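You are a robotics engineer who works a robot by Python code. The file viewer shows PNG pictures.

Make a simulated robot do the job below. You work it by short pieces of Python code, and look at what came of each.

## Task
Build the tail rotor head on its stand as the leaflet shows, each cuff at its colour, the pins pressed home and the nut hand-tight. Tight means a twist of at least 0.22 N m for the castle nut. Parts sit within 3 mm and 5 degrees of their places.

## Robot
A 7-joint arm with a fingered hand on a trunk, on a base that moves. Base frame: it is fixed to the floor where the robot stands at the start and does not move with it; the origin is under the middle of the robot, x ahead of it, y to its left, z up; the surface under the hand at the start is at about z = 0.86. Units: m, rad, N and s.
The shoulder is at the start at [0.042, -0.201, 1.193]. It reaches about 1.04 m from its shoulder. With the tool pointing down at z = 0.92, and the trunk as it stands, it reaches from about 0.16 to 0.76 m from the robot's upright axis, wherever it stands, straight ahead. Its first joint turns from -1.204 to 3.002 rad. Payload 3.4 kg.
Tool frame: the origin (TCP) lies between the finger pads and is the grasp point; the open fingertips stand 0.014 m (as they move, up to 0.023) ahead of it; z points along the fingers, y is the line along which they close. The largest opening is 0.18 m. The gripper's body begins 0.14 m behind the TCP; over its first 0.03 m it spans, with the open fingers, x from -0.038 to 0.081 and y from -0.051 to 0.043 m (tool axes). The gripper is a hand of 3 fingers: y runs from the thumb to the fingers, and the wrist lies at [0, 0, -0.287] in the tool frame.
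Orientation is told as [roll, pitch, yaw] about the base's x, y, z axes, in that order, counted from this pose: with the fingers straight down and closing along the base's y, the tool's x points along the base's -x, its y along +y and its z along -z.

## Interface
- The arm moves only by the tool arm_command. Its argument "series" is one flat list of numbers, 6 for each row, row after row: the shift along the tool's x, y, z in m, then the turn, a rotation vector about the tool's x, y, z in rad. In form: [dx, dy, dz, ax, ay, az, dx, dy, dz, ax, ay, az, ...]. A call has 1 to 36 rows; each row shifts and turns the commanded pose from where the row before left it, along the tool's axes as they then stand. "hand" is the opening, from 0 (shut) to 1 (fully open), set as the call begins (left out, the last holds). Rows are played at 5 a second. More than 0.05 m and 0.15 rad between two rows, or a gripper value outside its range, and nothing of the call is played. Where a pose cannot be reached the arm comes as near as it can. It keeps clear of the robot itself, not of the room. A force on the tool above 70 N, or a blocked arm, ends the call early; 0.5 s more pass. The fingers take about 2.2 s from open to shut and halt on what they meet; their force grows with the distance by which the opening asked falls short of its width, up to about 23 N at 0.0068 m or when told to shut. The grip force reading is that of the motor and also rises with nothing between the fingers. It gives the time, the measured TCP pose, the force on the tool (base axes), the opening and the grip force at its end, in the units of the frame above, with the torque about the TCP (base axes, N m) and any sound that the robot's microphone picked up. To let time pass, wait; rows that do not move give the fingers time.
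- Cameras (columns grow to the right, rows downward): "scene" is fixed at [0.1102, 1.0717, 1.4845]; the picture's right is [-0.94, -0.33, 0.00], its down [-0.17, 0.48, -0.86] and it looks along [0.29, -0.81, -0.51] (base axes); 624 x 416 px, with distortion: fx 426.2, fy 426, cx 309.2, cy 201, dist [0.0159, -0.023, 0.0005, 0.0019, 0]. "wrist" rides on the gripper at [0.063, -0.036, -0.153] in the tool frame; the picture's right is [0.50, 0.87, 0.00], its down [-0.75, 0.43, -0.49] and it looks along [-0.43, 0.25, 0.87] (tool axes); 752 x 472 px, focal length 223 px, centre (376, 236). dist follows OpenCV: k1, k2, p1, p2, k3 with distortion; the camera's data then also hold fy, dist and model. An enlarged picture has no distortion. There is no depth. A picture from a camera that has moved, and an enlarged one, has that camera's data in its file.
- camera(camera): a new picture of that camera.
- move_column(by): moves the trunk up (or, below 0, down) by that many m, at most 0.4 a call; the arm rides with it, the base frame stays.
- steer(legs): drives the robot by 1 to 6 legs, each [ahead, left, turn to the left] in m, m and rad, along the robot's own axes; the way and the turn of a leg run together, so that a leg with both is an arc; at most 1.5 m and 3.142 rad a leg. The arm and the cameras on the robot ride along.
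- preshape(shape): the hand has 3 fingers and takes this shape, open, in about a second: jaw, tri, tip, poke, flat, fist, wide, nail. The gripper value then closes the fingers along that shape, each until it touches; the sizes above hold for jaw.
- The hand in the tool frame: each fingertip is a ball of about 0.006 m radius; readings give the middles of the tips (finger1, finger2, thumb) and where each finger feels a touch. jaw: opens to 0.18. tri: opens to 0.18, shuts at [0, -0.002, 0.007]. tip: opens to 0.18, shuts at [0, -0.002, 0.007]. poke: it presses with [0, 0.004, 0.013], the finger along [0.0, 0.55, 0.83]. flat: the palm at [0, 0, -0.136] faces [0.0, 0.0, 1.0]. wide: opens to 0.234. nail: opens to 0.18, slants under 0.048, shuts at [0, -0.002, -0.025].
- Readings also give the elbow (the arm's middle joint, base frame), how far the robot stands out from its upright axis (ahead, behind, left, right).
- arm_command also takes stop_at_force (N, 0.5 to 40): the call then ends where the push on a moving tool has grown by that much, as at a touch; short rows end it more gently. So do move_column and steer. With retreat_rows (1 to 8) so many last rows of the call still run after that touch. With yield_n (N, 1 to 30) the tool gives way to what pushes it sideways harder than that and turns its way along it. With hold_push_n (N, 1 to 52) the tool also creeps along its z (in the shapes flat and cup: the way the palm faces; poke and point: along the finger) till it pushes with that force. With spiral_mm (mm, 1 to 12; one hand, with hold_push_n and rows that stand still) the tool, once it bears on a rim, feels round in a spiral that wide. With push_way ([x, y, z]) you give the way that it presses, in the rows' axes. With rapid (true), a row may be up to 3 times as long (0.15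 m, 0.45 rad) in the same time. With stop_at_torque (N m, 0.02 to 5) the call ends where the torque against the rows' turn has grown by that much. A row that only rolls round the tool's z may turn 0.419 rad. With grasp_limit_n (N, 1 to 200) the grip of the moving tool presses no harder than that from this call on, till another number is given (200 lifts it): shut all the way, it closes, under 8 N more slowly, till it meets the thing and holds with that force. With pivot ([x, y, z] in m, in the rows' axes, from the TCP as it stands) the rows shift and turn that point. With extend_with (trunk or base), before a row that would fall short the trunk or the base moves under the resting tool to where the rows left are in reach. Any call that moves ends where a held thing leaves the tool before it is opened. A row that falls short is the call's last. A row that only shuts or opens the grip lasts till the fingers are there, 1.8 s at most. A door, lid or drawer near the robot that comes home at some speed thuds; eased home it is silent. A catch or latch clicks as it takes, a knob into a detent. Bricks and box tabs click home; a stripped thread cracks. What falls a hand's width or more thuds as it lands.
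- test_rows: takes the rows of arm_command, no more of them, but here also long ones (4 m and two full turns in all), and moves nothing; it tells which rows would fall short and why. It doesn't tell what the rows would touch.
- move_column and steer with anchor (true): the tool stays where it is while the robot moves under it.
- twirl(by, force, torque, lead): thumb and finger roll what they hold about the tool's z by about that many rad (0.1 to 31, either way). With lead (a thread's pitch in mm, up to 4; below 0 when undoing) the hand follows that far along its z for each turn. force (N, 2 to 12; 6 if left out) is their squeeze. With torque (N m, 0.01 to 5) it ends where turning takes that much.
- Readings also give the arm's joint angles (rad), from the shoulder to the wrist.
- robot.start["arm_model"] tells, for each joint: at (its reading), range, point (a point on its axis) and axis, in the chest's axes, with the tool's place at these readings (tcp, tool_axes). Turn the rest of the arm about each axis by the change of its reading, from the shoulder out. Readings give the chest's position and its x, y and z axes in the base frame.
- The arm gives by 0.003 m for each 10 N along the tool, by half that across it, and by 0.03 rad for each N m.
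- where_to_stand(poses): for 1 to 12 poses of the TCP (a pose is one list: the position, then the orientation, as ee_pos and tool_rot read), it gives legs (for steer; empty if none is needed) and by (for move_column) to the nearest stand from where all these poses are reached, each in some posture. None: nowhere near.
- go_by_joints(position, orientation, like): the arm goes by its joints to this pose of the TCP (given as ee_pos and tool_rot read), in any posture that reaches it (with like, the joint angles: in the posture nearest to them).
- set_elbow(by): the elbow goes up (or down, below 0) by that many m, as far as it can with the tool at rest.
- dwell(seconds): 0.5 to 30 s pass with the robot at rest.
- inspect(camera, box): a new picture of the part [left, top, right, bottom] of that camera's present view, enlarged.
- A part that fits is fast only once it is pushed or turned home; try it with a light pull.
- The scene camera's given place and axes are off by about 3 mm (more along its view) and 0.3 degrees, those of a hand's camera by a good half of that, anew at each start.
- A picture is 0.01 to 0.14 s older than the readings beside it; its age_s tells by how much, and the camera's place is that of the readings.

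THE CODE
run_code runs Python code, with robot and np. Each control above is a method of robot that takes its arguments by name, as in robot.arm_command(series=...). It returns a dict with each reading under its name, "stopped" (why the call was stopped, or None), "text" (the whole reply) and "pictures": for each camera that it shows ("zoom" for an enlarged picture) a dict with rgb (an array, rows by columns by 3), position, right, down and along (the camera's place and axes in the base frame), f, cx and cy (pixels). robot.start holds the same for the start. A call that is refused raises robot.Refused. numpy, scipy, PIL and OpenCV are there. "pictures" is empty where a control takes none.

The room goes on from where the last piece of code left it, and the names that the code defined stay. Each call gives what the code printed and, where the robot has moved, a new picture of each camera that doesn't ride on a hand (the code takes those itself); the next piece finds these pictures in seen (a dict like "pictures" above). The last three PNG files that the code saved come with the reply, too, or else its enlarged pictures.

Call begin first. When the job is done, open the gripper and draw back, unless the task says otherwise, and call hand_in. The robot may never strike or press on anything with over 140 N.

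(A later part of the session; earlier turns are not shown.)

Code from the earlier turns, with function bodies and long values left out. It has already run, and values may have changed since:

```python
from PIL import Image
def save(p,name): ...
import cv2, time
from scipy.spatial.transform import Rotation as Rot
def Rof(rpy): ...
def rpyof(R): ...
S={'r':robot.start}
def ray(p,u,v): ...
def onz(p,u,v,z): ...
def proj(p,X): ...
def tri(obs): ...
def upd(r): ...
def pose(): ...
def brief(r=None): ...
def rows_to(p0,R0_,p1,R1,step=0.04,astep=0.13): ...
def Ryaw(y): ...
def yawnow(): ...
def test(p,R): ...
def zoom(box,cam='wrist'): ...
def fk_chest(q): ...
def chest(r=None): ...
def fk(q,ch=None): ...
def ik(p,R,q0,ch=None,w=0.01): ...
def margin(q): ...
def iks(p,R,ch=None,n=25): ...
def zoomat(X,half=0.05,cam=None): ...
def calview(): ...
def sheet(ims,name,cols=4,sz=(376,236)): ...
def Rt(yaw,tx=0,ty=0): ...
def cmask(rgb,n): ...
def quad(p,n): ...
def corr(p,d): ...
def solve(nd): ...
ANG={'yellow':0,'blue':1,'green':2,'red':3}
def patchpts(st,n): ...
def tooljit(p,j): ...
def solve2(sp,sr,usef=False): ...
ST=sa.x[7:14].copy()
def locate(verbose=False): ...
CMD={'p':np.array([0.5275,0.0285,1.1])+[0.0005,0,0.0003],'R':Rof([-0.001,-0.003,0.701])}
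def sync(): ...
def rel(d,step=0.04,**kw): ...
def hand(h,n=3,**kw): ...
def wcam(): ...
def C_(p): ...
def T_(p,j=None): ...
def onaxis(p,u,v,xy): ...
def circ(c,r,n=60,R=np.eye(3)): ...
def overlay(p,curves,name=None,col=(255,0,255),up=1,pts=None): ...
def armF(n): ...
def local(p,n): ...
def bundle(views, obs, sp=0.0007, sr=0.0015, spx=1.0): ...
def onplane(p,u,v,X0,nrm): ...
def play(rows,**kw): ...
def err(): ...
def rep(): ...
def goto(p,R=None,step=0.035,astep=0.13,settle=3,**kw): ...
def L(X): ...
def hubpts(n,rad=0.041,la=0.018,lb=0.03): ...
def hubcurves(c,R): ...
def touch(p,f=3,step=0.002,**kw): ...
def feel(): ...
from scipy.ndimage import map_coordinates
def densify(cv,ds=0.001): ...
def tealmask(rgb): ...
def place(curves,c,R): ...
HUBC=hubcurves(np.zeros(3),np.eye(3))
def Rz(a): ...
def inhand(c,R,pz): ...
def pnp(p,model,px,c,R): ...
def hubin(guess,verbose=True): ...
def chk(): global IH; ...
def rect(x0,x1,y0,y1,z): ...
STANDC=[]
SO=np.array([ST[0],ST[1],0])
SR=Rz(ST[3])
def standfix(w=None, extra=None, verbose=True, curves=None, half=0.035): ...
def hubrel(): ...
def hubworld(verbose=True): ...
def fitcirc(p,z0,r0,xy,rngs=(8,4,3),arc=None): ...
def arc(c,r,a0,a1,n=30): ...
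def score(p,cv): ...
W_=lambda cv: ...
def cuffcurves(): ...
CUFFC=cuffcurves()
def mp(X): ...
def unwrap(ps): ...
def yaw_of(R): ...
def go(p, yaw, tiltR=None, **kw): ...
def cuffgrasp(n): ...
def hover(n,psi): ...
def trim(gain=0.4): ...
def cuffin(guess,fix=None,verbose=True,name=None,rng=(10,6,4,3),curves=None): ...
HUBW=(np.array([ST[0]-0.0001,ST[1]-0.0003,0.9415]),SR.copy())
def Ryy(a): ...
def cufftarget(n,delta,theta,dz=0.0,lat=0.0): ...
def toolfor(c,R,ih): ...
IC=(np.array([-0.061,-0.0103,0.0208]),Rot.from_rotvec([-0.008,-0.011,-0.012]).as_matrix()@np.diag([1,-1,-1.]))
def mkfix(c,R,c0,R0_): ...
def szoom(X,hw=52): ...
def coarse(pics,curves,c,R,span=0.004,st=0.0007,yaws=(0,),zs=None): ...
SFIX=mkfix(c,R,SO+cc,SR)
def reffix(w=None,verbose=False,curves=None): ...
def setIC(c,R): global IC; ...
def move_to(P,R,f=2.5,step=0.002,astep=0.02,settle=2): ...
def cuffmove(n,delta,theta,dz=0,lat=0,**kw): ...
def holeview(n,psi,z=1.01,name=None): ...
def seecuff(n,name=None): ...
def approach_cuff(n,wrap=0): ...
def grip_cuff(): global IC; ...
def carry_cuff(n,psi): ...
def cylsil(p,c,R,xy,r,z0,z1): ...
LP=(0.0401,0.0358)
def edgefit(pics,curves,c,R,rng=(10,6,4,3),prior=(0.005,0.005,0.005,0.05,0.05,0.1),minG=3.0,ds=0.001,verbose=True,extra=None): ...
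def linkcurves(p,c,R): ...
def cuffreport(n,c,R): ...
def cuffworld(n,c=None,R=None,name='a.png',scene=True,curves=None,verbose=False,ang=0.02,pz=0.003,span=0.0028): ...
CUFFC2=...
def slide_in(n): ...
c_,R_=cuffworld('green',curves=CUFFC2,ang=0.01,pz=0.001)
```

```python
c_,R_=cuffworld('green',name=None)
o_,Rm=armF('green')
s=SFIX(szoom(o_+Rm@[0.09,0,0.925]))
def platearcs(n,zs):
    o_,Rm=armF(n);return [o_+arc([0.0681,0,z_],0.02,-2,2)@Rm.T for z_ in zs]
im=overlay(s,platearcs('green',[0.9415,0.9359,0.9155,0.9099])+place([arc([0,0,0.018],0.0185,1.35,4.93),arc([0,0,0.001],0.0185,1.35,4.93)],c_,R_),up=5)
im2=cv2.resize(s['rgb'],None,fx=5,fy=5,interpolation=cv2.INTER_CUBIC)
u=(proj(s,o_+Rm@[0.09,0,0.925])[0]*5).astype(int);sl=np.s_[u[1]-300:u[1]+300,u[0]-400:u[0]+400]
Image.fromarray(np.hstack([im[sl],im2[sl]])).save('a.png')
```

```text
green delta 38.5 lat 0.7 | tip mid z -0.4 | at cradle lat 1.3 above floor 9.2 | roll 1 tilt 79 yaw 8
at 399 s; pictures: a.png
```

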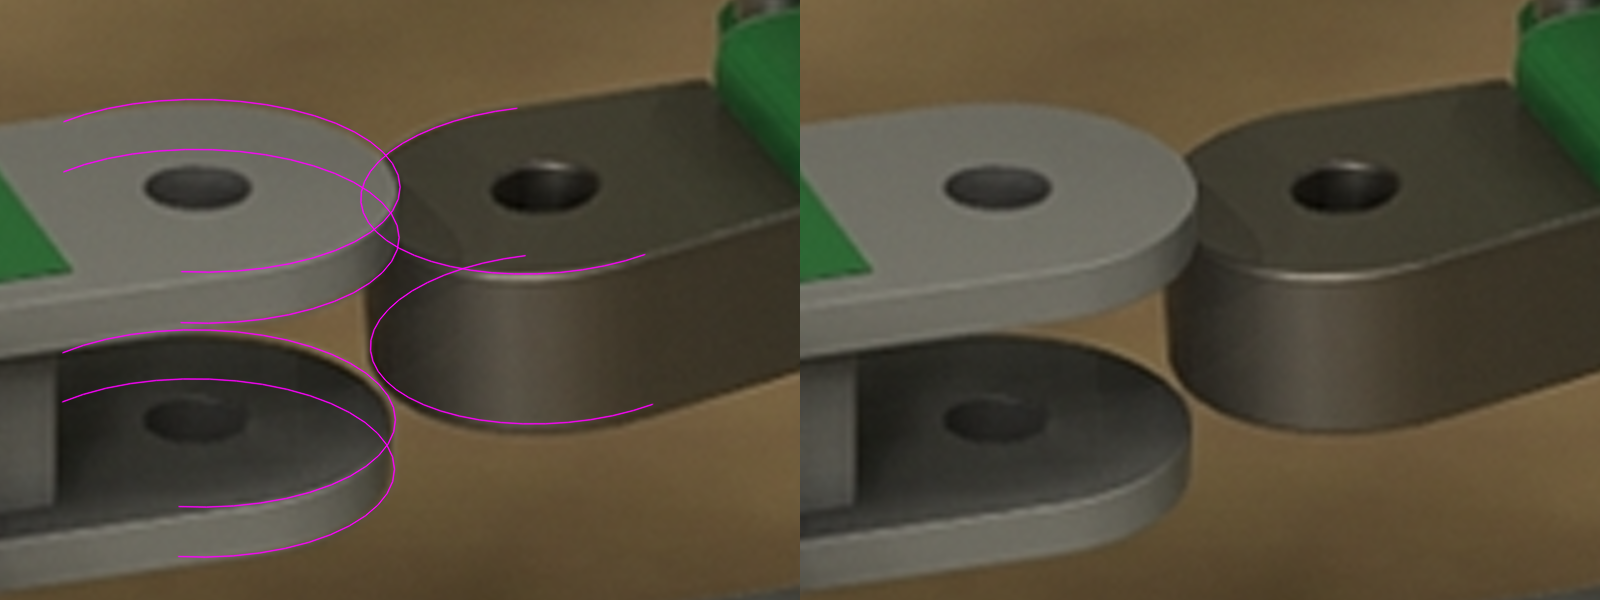

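```python
def cufftarget(n,delta,theta,dz=0.0,lat=0.0):
    o_,Rm=armF(n);R=Rm@Ryy(-theta)
    L=max(0.0,0.0385-delta)
    piv=np.array([-0.0185+L/2,0,0.0088])
    X=o_+Rm@[0.0681+delta+piv[0],lat,0.9257+dz]
    return X-R@piv,R
setIC(c_,R_)
cuffmove('green',0.041,0.08,0.0002)
st=slide_in('green')
c_,R_=cuffworld('green',curves=CUFFC if st else CUFFC2,ang=0.01,pz=0.001);feel()
```

```text
F [-0.22, -0.3, -3.06] T [0.05, 0.03, 0.05] w 0.0361 
  F [-0.48, -0.22, -3.49] T [0.07, 0.0, 0.01] w 0.0361 
  F [-0.26, -1.41, -2.99] T [0.03, 0.02, 0.02] w 0.0355 
  F [1.78, -1.14, -3.45] T [0.0, 0.0, 0.05] w 0.0356 
  F [0.6, -0.89, -3.84] T [0.05, 0.04, 0.06] w 0.0355 
green delta 2.6 lat -0.4 | tip mid z -0.5 | at cradle lat -0.2 above floor 5.1 | roll 8 tilt 25 yaw 2
t 409.1 pos [ 0.4137 -0.0423  0.9382] rot [-0.012, 0.063, 0.596] F [0.6, -0.89, -3.84] T [0.05, 0.04, 0.06] w 0.0355 gf 23.3 
   tips [[0.0089, 0.0067, 0.004], [-0.0034, 0.0067, 0.004], [-0.0005, -0.0313, 0.0066]] 
   touch [[0.0087, 0.0028, 0.0052], [-0.0029, 0.0038, 0.0073], [-0.0004, -0.0278, 0.0059]]
at 409 s; pictures: scene, a.png
```

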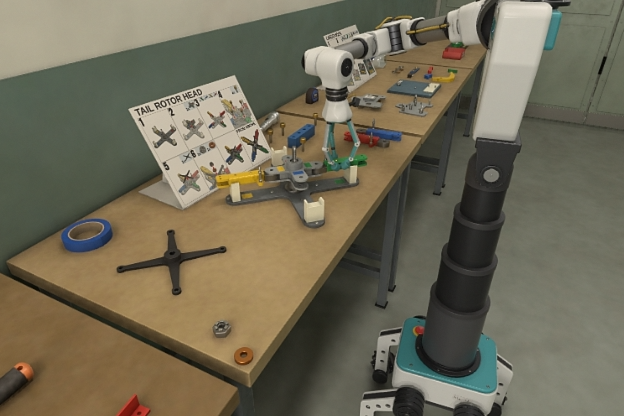

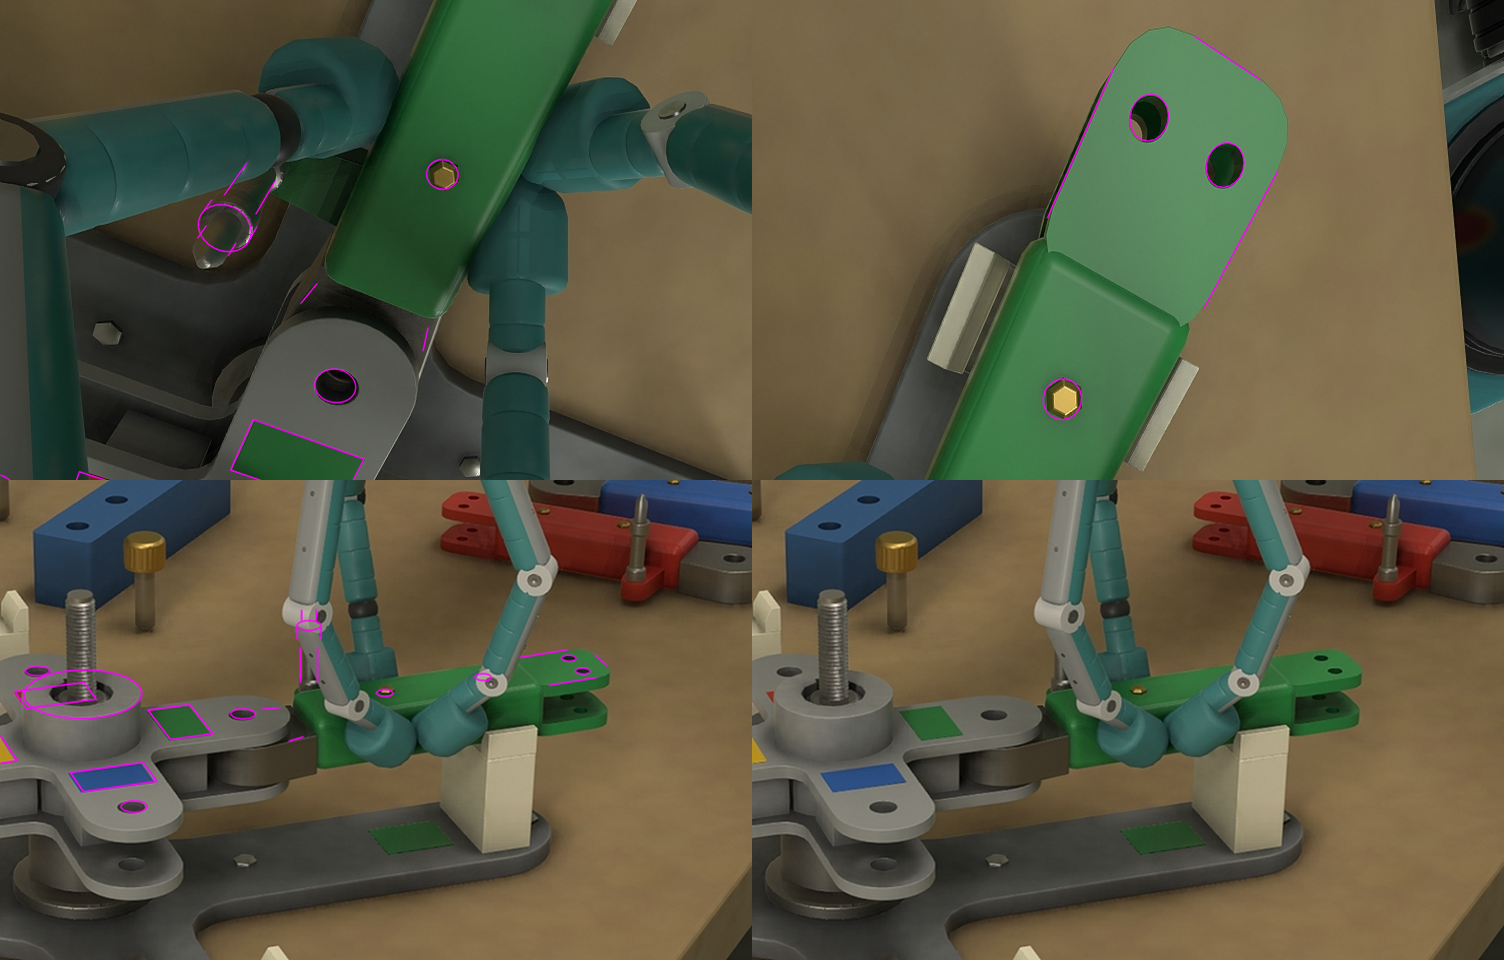

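```python
def finish_cuff(n,c_,R_,dd=-0.0003):
    setIC(c_,R_)
    cuffmove(n,dd,0.004,-0.0005,step=0.001)
    for k in range(4):
        if S['r']['mean force'][2]>-1.2: break
        move_to(CMD['p']+[0,0,-0.001],CMD['R'],step=0.001)
    feel()
def release_cuff():
    hand(0.28,8);feel()
    touch(CMD['p']+[0,0,0.03],3,step=0.003);feel()
    rel([0,0,0.065],step=0.02)
def rest(n,name='a.png'):
    o_,Rm=armF(n);return cuffworld(n,o_+Rm@[0.0681,0,0.9152],Rm,curves=CUFFC2,ang=0.002,pz=0.0005,name=name)
finish_cuff('green',c_,R_)
release_cuff()
c_,R_=rest('green')
go(np.r_[CMD['p'][:2],1.04],0.658,hand=0.6)
holeview('green',0.658,1.04,'b.png')
```

```text
F [0.05, -0.41, -3.81] T [0.04, 0.02, 0.07] w 0.0355 
  F [1.04, -1.15, -2.58] T [0.01, 0.06, 0.03] w 0.0356 
  F [0.87, -0.19, -0.47] T [0.05, -0.01, 0.05] w 0.0355 
t 412.5 pos [ 0.4163 -0.0416  0.9375] rot [0.0, 0.038, 0.591] F [0.87, -0.19, -0.47] T [0.05, -0.01, 0.05] w 0.0355 gf 23.0 
   tips [[0.0089, 0.0067, 0.004], [-0.0034, 0.0067, 0.004], [-0.0005, -0.0313, 0.0066]] 
   touch [[0.0087, 0.0028, 0.005], [-0.0034, 0.0045, 0.0058], [-0.0007, -0.0279, 0.0059]] 
t 415.9 pos [ 0.4179 -0.0419  0.9354] rot [0.0, 0.038, 0.591] F [0.86, -0.76, 0.17] T [-0.02, -0.01, -0.01] w 0.0505 gf 0.0 
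   tips [[0.0267, 0.0149, 0.0067], [-0.0272, 0.0166, 0.0073], [0.0003, -0.0314, 0.0066]] 
   touch [None, None, [-0.0004, -0.0271, 0.0066]] 
t 418.6 pos [ 0.4164 -0.0408  0.9657] rot [0.0, 0.036, 0.59] F [-0.4, 1.0, 0.3] T [-0.03, 0.0, -0.03] w 0.0496 gf 0.1 
   tips [[0.0267, 0.0149, 0.0067], [-0.0272, 0.0166, 0.0073], [0.0001, -0.031, 0.0082]] 
   touch None 
green delta -0.4 lat -5.0 | tip mid z +0.0 | at cradle lat 0.3 above floor 2.7 | roll -0 tilt 2 yaw 48
cam off [-0.0003 -0.0021  0.2498]
at 424 s; pictures: scene, a.png, b.png
```

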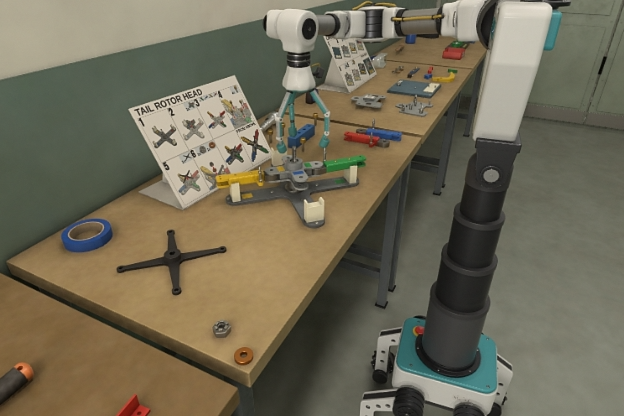

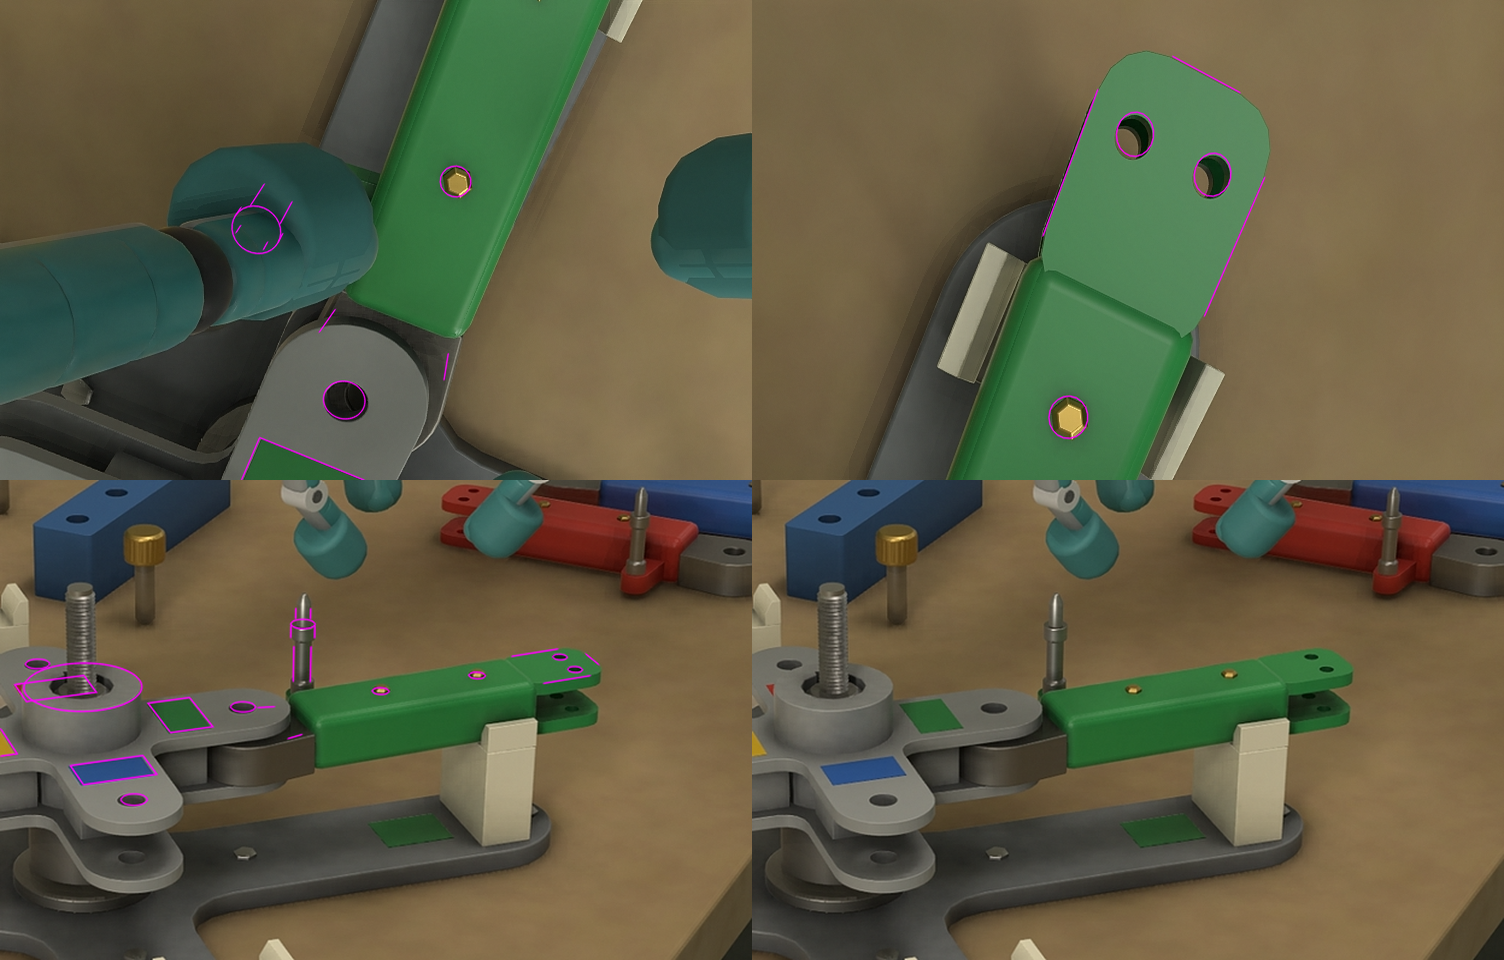

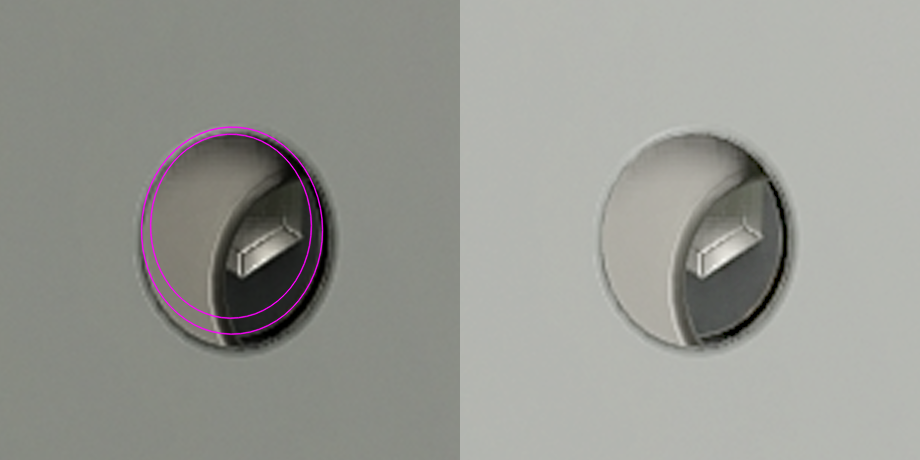

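```python
ICL=(np.array([-0.059,-0.0082,0.0225]),np.diag([1,-1,-1.]))
def light_take(n,c,R,psi):
    global IC
    P,Rt_=toolfor(c,R,ICL)
    go([P[0],P[1],1.04],psi,hand=0.315);trim(0.3)
    goto([P[0],P[1],0.99],Rt_,step=0.015);trim(0.3)
    goto([P[0],P[1],0.96],Rt_,step=0.01);trim(0.3)
    st=move_to(P,Rt_,step=0.003);feel()
    return st
st=light_take('green',c_,R_,0.658+0.048)
if not st:
    hand(0.245,4);feel()
    c_,R_=cuffworld('green',c_,R_,curves=CUFFC2,ang=0.002,pz=0.0005)
```

```text
F [-0.07, 0.29, -0.08] T [0.01, 0.02, 0.02] w 0.0562 
t 432.2 pos [ 0.4208 -0.0399  0.9387] rot [-0.002, 0.001, 0.704] F [-0.07, 0.29, -0.08] T [0.01, 0.02, 0.02] w 0.0562 gf 0.1 
   tips [[0.0298, 0.0173, 0.0072], [-0.0297, 0.0169, 0.0074], [-0.0003, -0.0338, 0.0071]] 
   touch None 
t 434.0 pos [ 0.4209 -0.04    0.9388] rot [-0.002, 0.001, 0.704] F [-0.13, 0.08, -0.07] T [-0.01, 0.01, 0.03] w 0.045 gf 3.4 
   tips [[0.0222, 0.0132, 0.0074], [-0.0243, 0.014, 0.0076], [0.0, -0.0297, 0.0073]] 
   touch [[0.0229, 0.0079, 0.0061], [-0.0238, 0.0079, 0.0067], [-0.0004, -0.0243, 0.0074]] 
green delta -0.7 lat -5.4 | tip mid z +0.1 | at cradle lat 0.1 above floor 2.8 | roll -1 tilt 2 yaw 49
at 434 s; pictures: scene, a.png
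```

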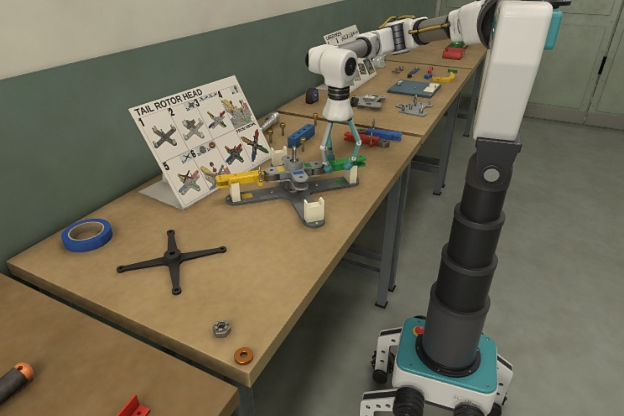

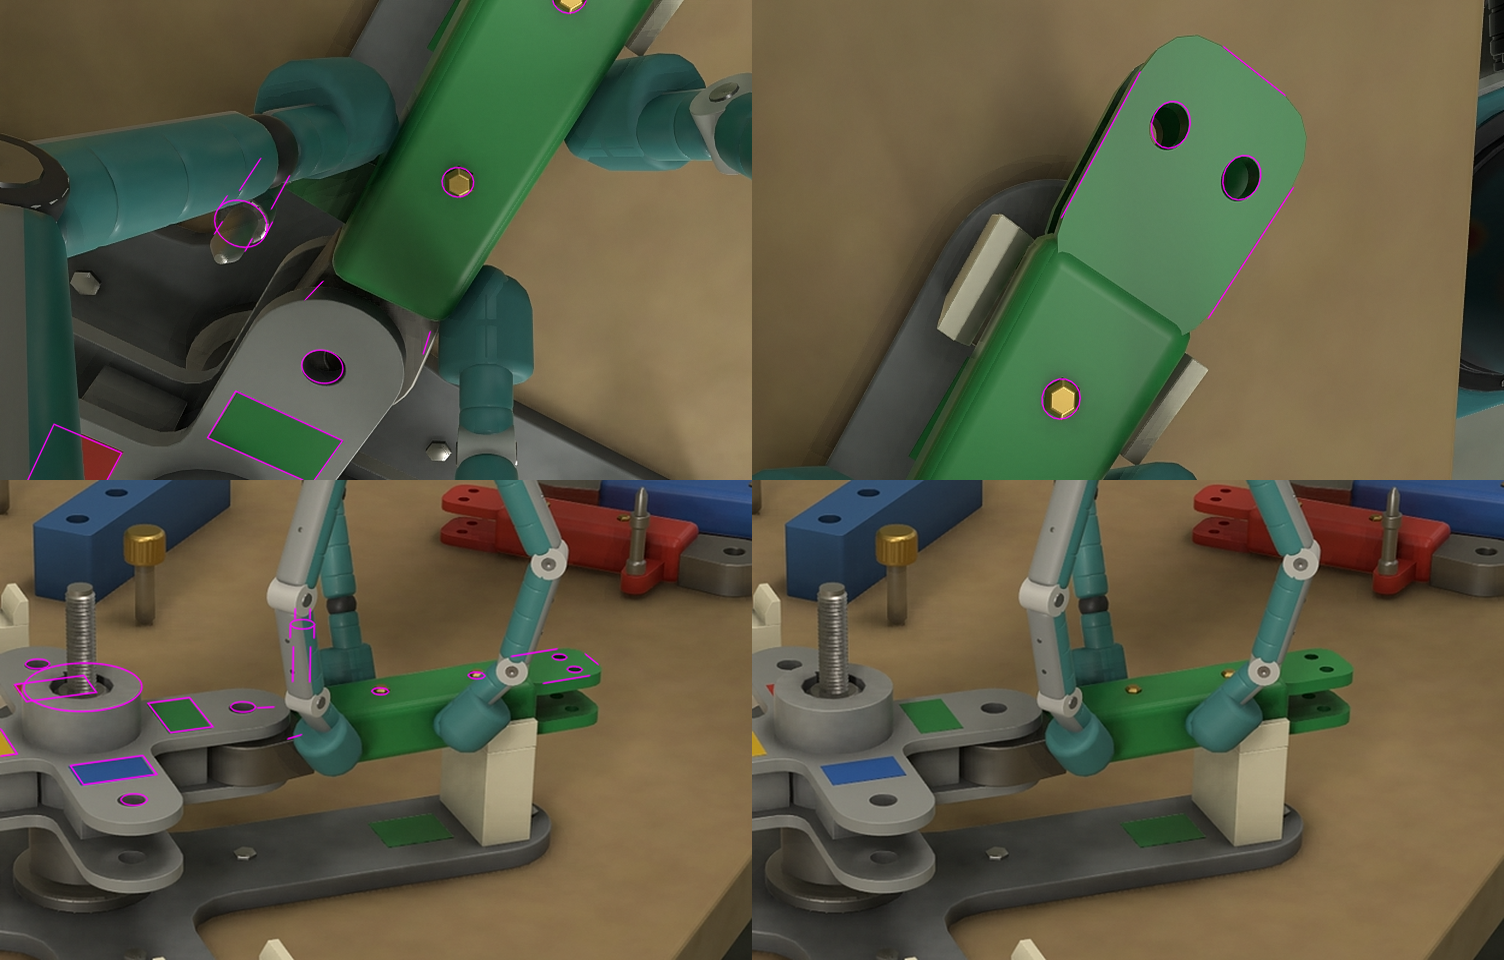

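```python
def planar(n,c,R,gain=1.0,**kw):
    o_,Rm=armF(n);tgt=HUBW[0]+HUBW[1]@(Rz(ANG[n]*np.pi/2)@[0.0681,0,0])
    cr=c+R@[0.111,0,0];crl=Rm.T@(cr-o_);crt=o_+Rm@[crl[0],0.5*crl[1],0]
    a_now=np.arctan2(R[1,0],R[0,0]);a_t=np.arctan2(*(crt-tgt)[1::-1]);da=((a_t-a_now+np.pi)%(2*np.pi)-np.pi)*gain
    d=np.r_[(tgt-c)[:2],0]*gain
    P=c+d+Rz(da)@(CMD['p']-c)
    st=move_to(P,Rz(da)@CMD['R'],step=0.001,astep=0.01,f=4,**kw)
    return c+d,Rz(da)@R
for k in range(3):
    c_,R_=planar('green',c_,R_)
    c_,R_=cuffworld('green',c_,R_,curves=CUFFC2,ang=0.002,pz=0.0005,scene=False)
    o_,Rm=armF('green');e=Rm.T@(c_-HUBW[0])
    if np.hypot(e[0]-0.0681,e[1])<0.0006: break
feel()
```

```text
F [-0.37, 0.52, 0.49] T [0.0, -0.01, 0.04] w 0.044 
green delta -0.7 lat -2.8 | tip mid z -0.7 | at cradle lat 0.3 above floor 1.9 | roll -1 tilt 2 yaw 27
  F [0.08, 0.78, 0.1] T [0.03, 0.0, 0.03] w 0.0444 
green delta -0.7 lat -1.1 | tip mid z -0.6 | at cradle lat 0.5 above floor 2.0 | roll -2 tilt 1 yaw 14
  F [0.47, 1.15, 0.12] T [0.04, 0.03, 0.03] w 0.0444 
green delta -0.4 lat 0.4 | tip mid z -0.8 | at cradle lat 0.6 above floor 1.8 | roll -3 tilt 2 yaw 1
t 438.8 pos [ 0.4215 -0.0463  0.9396] rot [-0.002, 0.004, 0.618] F [0.47, 1.15, 0.12] T [0.04, 0.03, 0.03] w 0.0444 gf 0.5 
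   tips [[0.0231, 0.0137, 0.007], [-0.0237, 0.0146, 0.0074], [0.0005, -0.0292, 0.007]] 
   touch [None, [-0.0242, 0.0101, 0.007], [-0.0002, -0.0225, 0.0072]]
at 439 s; pictures: scene, a.png
```

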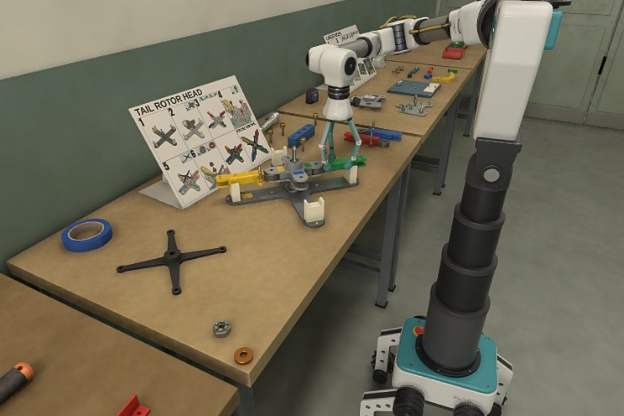

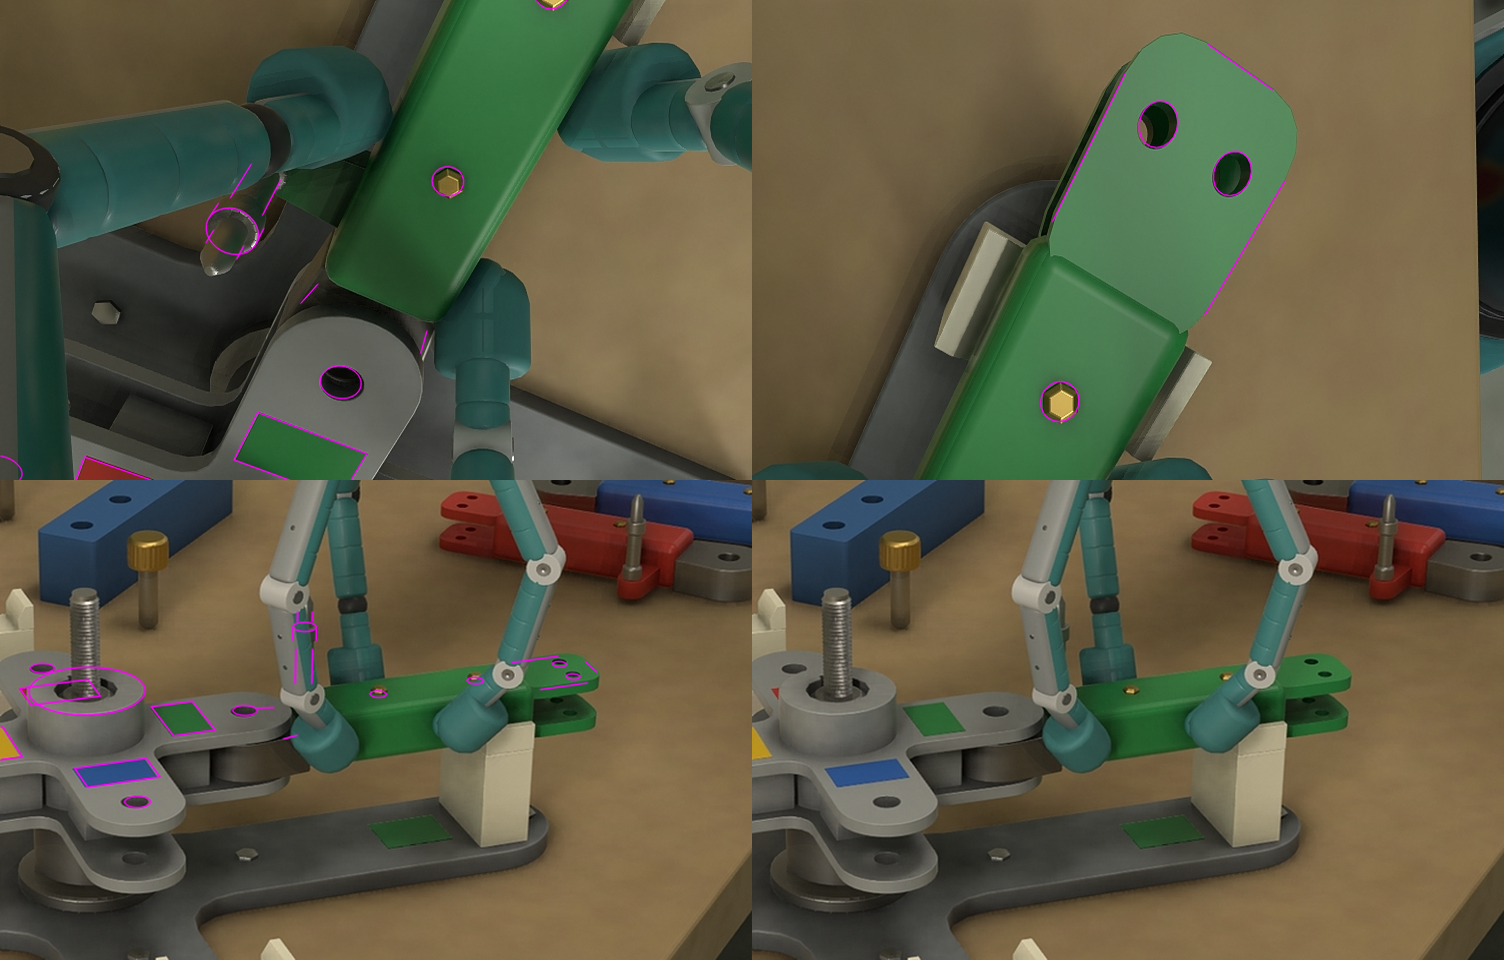

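```python
def light_release():
    hand(0.315,4);feel()
    touch(CMD['p']+[0,0,0.03],3,step=0.003)
    rel([0,0,0.065],step=0.02)
light_release()
c_,R_=rest('green',None)
go(np.r_[CMD['p'][:2],1.04],0.658,hand=0.6)
holeview('green',0.658,1.04,'b.png')
cH,RH,z=hubworld();overlay(z,place(HUBC,cH,RH),'a.png')
```

```text
t 440.2 pos [ 0.4215 -0.0465  0.9396] rot [-0.002, 0.004, 0.618] F [-0.11, 0.41, 0.15] T [0.0, -0.04, -0.01] w 0.057 gf 0.0 
   tips [[0.0297, 0.0169, 0.0065], [-0.0307, 0.0171, 0.0068], [0.0005, -0.0352, 0.0075]] 
   touch None 
green delta -0.2 lat -0.6 | tip mid z +0.3 | at cradle lat 0.6 above floor 2.7 | roll 0 tilt 0 yaw 11
cam off [ 0.0001 -0.0014  0.2502]
edgefit n 458 inl 361 med 0.51 dx [-1.  -0.5  0.5 -1.9 -0.4 -1. ]
edgefit n 673 inl 582 med 0.27 dx [ 0.2  0.   0.8 -3.5 -0.5 -6.2]
hub top centre off [0.2 0. ] z 0.9413 rot [-4. -1. -6.]
at 448 s; pictures: scene, b.png, a.png
```

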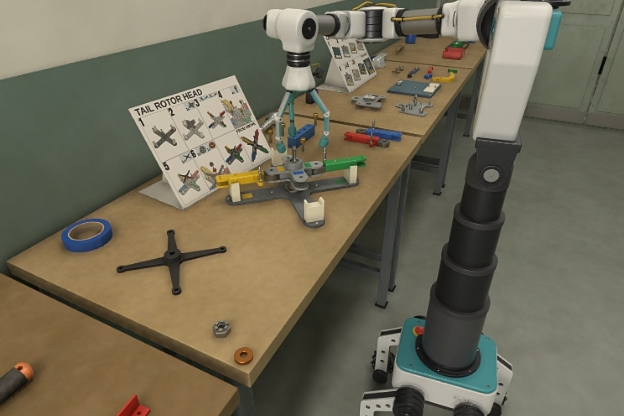

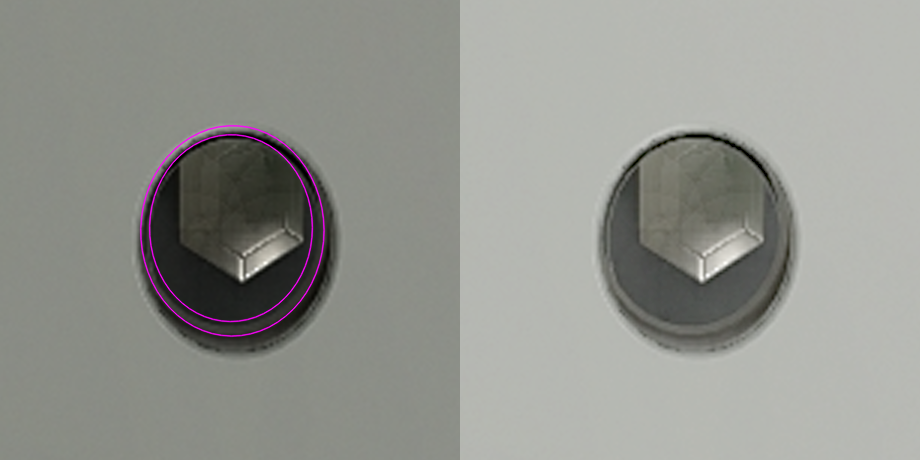

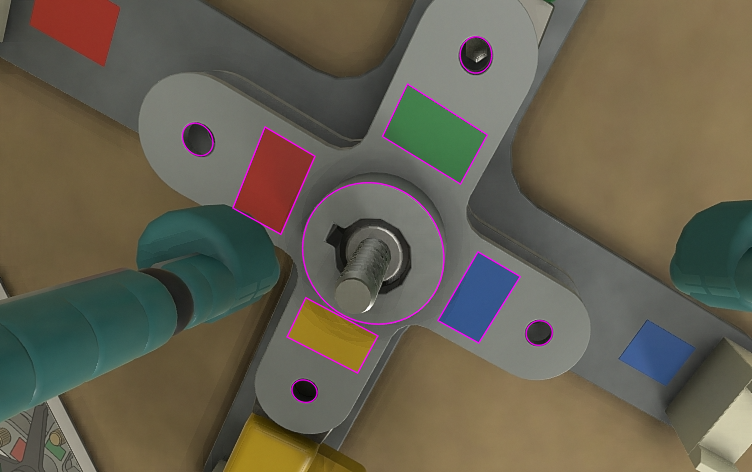

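```python
HUBW=(np.array([ST[0]+0.0002,ST[1],0.9414]),Rz(-0.006)@SR)
HUBC=[circ([0,0,0.0193],0.0236)]
for n in ANG:
    c0,cs=hubpts(n);HUBC.append(cs[[0,1,3,2,0]]);HUBC.append(circ(c0/0.041*0.0681*[1,1,0],0.0053))
REFC=STANDC+[(x@HUBW[1].T+HUBW[0]-SO)@SR for x in HUBC]
def cuffin(guess,fix=None,verbose=True,name=None,curves=None):
    curves=curves or CUFFC
    P,Rt_=pose();c=P+Rt_@guess[0];R=Rt_@guess[1]
    w=wcam();zs=[T_(zoomat(c+R@[0.04,0.005,0.02],0.055,w)),T_(zoomat(c+R@[0.13,0,0.02],0.045,w))]
    c,R=coarse(zs,curves,c,R,span=0.0049,yaws=np.arange(-0.06,0.061,0.012))
    for k in range(2): c,R=edgefit(zs,curves,c,R,rng=(12,8,5,3),prior=(0.005,0.005,0.003,0.02,0.02,0.05),verbose=False,extra=linkcurves)
    ih=inhand(c,R,zs[0]['pose'])
    if name: sheet([overlay(z,place(curves+linkcurves(z,c,R),c,R)) for z in zs],name,2,(752,472))
    if verbose: print('in hand',(ih[0]*1000).round(1),(Rot.from_matrix(ih[1]@np.diag([1,-1,-1])).as_rotvec()*1000).round(0),'world',c,Rot.from_matrix(R).as_euler('xyz'))
    return ih,c,R
approach_cuff('red')
```

```text
red [ 0.3422 -0.4071  0.8581] -0.123
red [ 0.34   -0.4068  0.857 ] -0.1221
red [ 0.3403 -0.4069  0.8573] -0.1229
t 464.8 pos [ 0.4036 -0.4239  0.8807] rot [-0.004, 0.005, 3.018] F [0.08, 0.02, -0.04] T [0.03, 0.01, 0.04] w 0.0685 gf 0.1 
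   tips [[0.0346, 0.0207, 0.0068], [-0.035, 0.0197, 0.0074], [0.0002, -0.0412, 0.0072]] 
   touch None
at 465 s; pictures: scene, a.png, b.png
```

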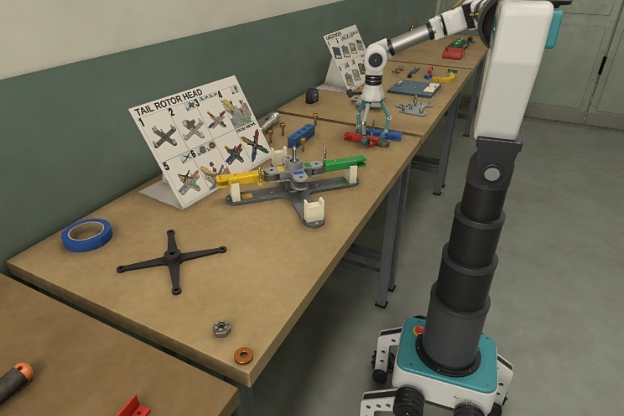

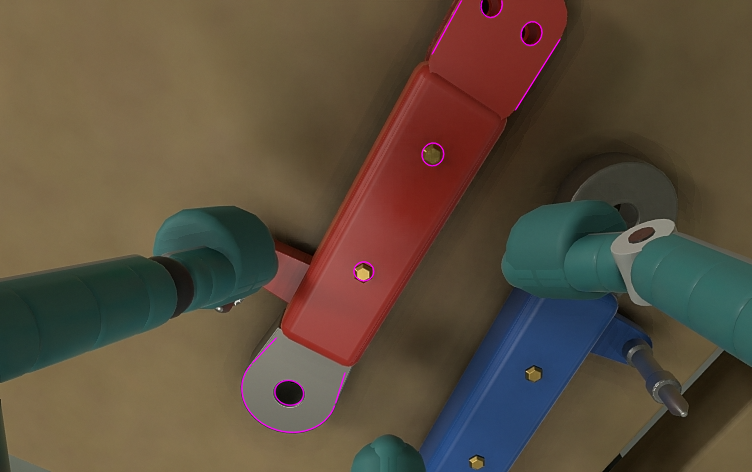

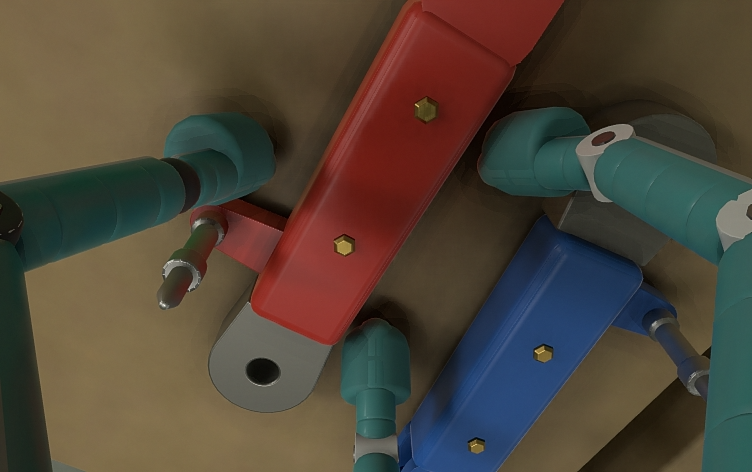

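```python
grip_cuff()
if S['r']['grip_width']>0.03 and S['r'].get('mean force')[2]<-2.5:
    carry_cuff('red',2.229)
    c_,R_=cuffworld('red',scene=False,name=None,span=0.0042);c_,R_=cuffworld('red',c_,R_)
```

```text
t 470.3 pos [ 0.4034 -0.4246  0.8804] rot [-0.004, 0.004, 3.018] F [0.05, 0.2, -0.01] T [-0.01, 0.01, -0.02] w 0.0368 gf 23.2 
   tips [[0.0037, 0.0114, 0.0021], [-0.004, 0.0108, 0.0016], [0.0001, -0.0286, 0.0058]] 
   touch [[0.0033, 0.0081, 0.003], [-0.0026, 0.0071, 0.0042], [-0.0005, -0.025, 0.0057]] 
t 472.2 pos [ 0.4037 -0.4234  0.8934] rot [-0.002, 0.005, 3.018] F [0.12, 0.38, -3.34] T [-0.05, 0.0, 0.01] w 0.0368 gf 23.5 
   tips [[0.0034, 0.0093, 0.0023], [-0.0049, 0.0106, 0.0022], [0.0001, -0.0286, 0.0058]] 
   touch [[0.0036, 0.0079, 0.0043], [-0.0029, 0.0082, 0.0047], [0.0003, -0.0248, 0.0061]] 
in hand [-63.4  -9.1  20.3] [-38.   2.   2.] world [ 0.3403 -0.4063  0.8981] [-0.0364 -0.0058 -0.1251]
in hand [-64.3  -8.3  20. ] [-41.   1.   3.] world [ 0.3397 -0.4066  0.924 ] [-0.0391 -0.0052 -0.1268]
t 476.6 pos [ 0.4024 -0.4227  0.9442] rot [-0.002, 0.004, 3.018] F [0.29, -0.19, -3.44] T [-0.04, 0.01, 0.01] w 0.0366 gf 22.5 
   tips [[0.0043, 0.0112, 0.0024], [-0.0038, 0.0105, 0.0023], [0.0001, -0.0286, 0.0058]] 
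   touch [[0.0034, 0.0077, 0.0028], [-0.0037, 0.0084, 0.0036], [-0.0006, -0.0248, 0.0064]] 
487.2 [ 1.8  0.6  2.3 -2.6  1.8 -1. ] [0.0155, 0.0524, 1.3412] [0.009, -0.0042, 1.0] [0.0117, 0.0589, 0.002] [1.482, 0.641, -1.415, 1.276, -1.679, 1.644, -0.031]
  F [0.16, 0.0, -3.91] T [-0.01, 0.02, 0.03] w 0.0365 
t 492.4 pos [ 0.6287 -0.1169  0.957 ] rot [-0.04, 0.074, 2.232] F [0.16, 0.0, -3.91] T [-0.01, 0.02, 0.03] w 0.0365 gf 22.6 
   tips [[0.0043, 0.0112, 0.0024], [-0.0038, 0.0105, 0.0023], [0.0001, -0.0286, 0.0058]] 
   touch [[0.0013, 0.0091, 0.0032], [-0.003, 0.0081, 0.0045], [-0.0004, -0.0248, 0.0058]] 
red delta 46.0 lat 0.5 | tip mid z +13.3 | at cradle lat 0.4 above floor 22.0 | roll -5 tilt 75 yaw -2
red delta 46.0 lat 0.6 | tip mid z +13.6 | at cradle lat 0.4 above floor 21.6 | roll -2 tilt 67 yaw -3
at 492 s; pictures: scene, b.png, a.png
```

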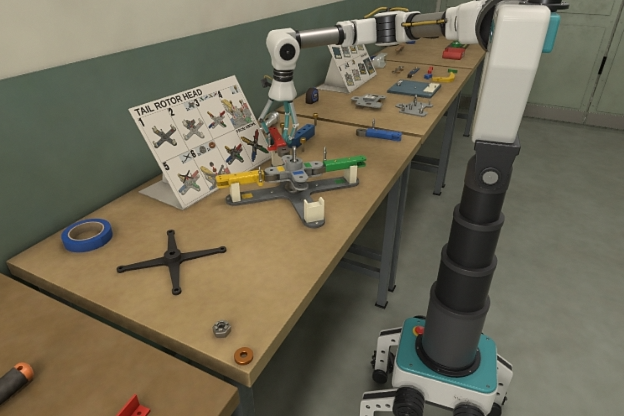

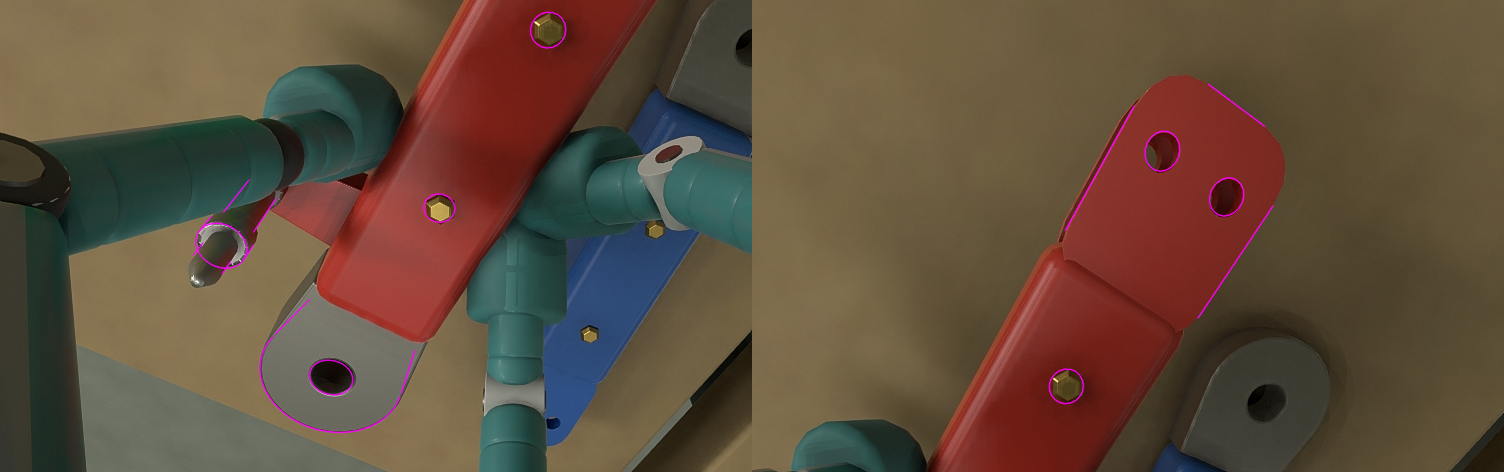

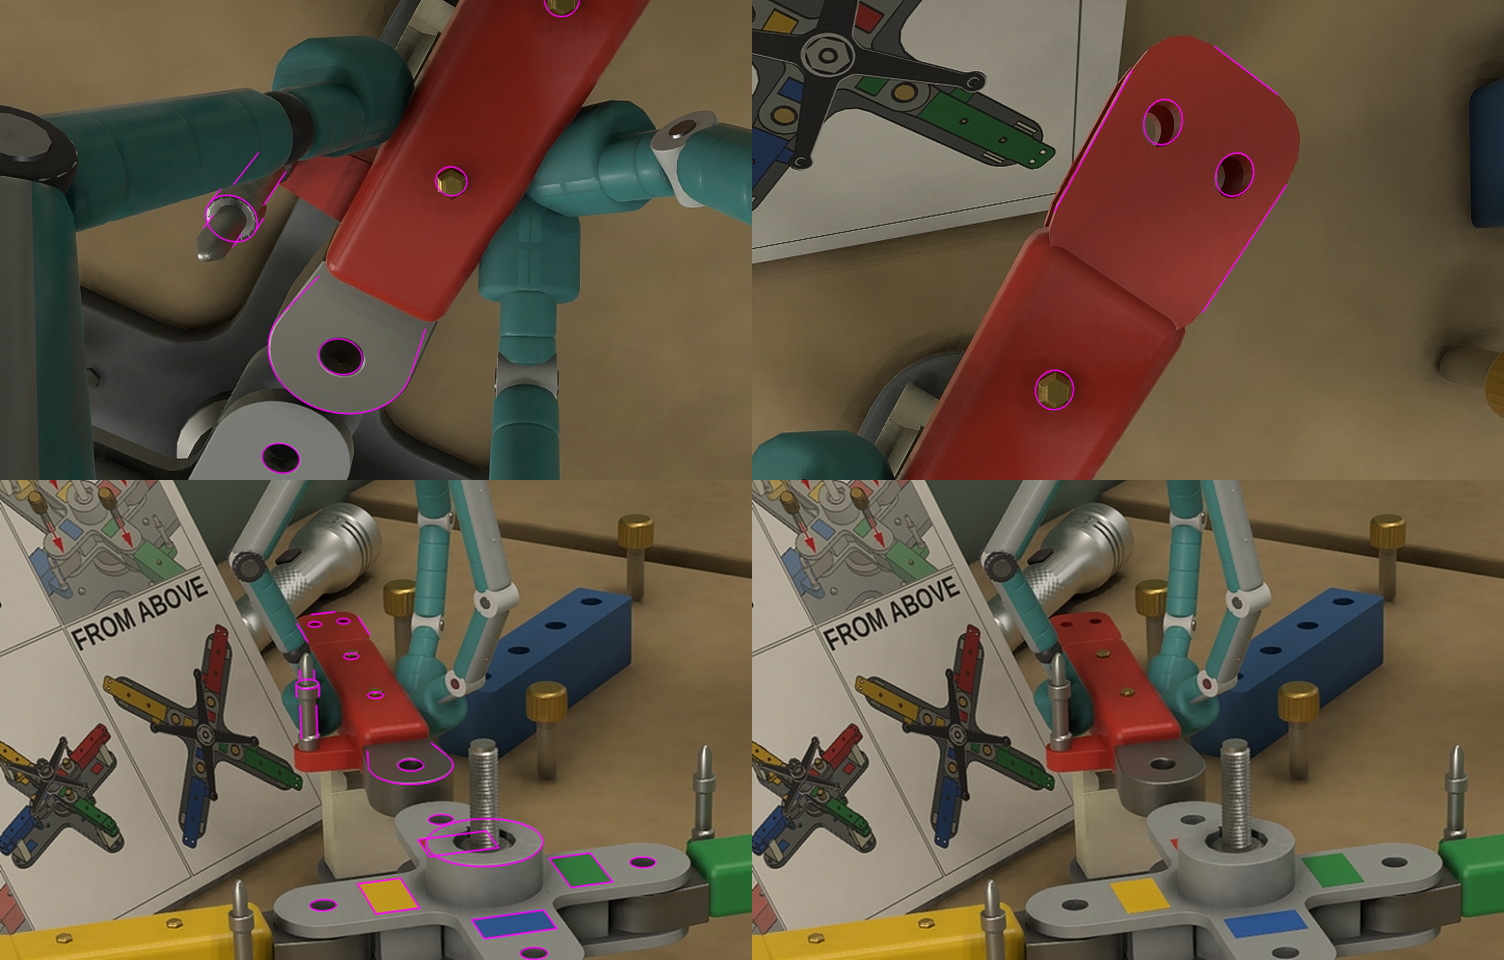

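```python
def enter(n,c_,R_):
    setIC(c_,R_)
    if cuffmove(n,0.0425,0.082,0.008): return True,c_,R_
    if cuffmove(n,0.0415,0.082,0.0): return True,c_,R_
    c_,R_=cuffworld(n,name=None);setIC(c_,R_)
    cuffmove(n,0.0405,0.08,0.0)
    c_,R_=cuffworld(n,name=None);setIC(c_,R_)
    st=slide_in(n)
    c_,R_=cuffworld(n,curves=CUFFC if st else CUFFC2,ang=0.01,pz=0.001);feel()
    return st,c_,R_
st,c_,R_=enter('red',c_,R_)
```

```text
F [0.14, 0.06, -3.63] T [0.0, 0.03, 0.05] w 0.0365 
  F [0.13, -0.09, -3.67] T [-0.04, 0.04, 0.0] w 0.0365 
red delta 42.8 lat 0.2 | tip mid z +0.6 | at cradle lat 0.1 above floor 10.4 | roll -6 tilt 85 yaw -1
  F [-0.24, -0.04, -3.8] T [-0.01, 0.01, -0.02] w 0.0365 
red delta 40.8 lat 0.6 | tip mid z +0.5 | at cradle lat 0.9 above floor 9.9 | roll 4 tilt 79 yaw 5
STOPPED: stopped in row 4: the force on the tool changed by as much as was asked; the commanded pose now lies on the row's line, as far along as the tool got
  F [1.15, -1.01, -3.38] T [-0.05, 0.03, -0.03] w 0.0365 STOP
red delta 39.7 lat -0.0 | tip mid z +0.6 | at cradle lat 0.2 above floor 10.3 | roll 5 tilt 80 yaw 4
t 498.5 pos [ 0.6256 -0.1124  0.9441] rot [-0.047, 0.089, 2.24] F [1.15, -1.01, -3.38] T [-0.05, 0.03, -0.03] w 0.0365 gf 22.9 
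   tips [[0.0043, 0.0112, 0.0024], [-0.0038, 0.0105, 0.0023], [0.0001, -0.0286, 0.0058]] 
   touch [[0.003, 0.0082, 0.0032], [-0.0031, 0.0086, 0.0042], [-0.0008, -0.025, 0.006]]
at 499 s; pictures: scene, a.png
```

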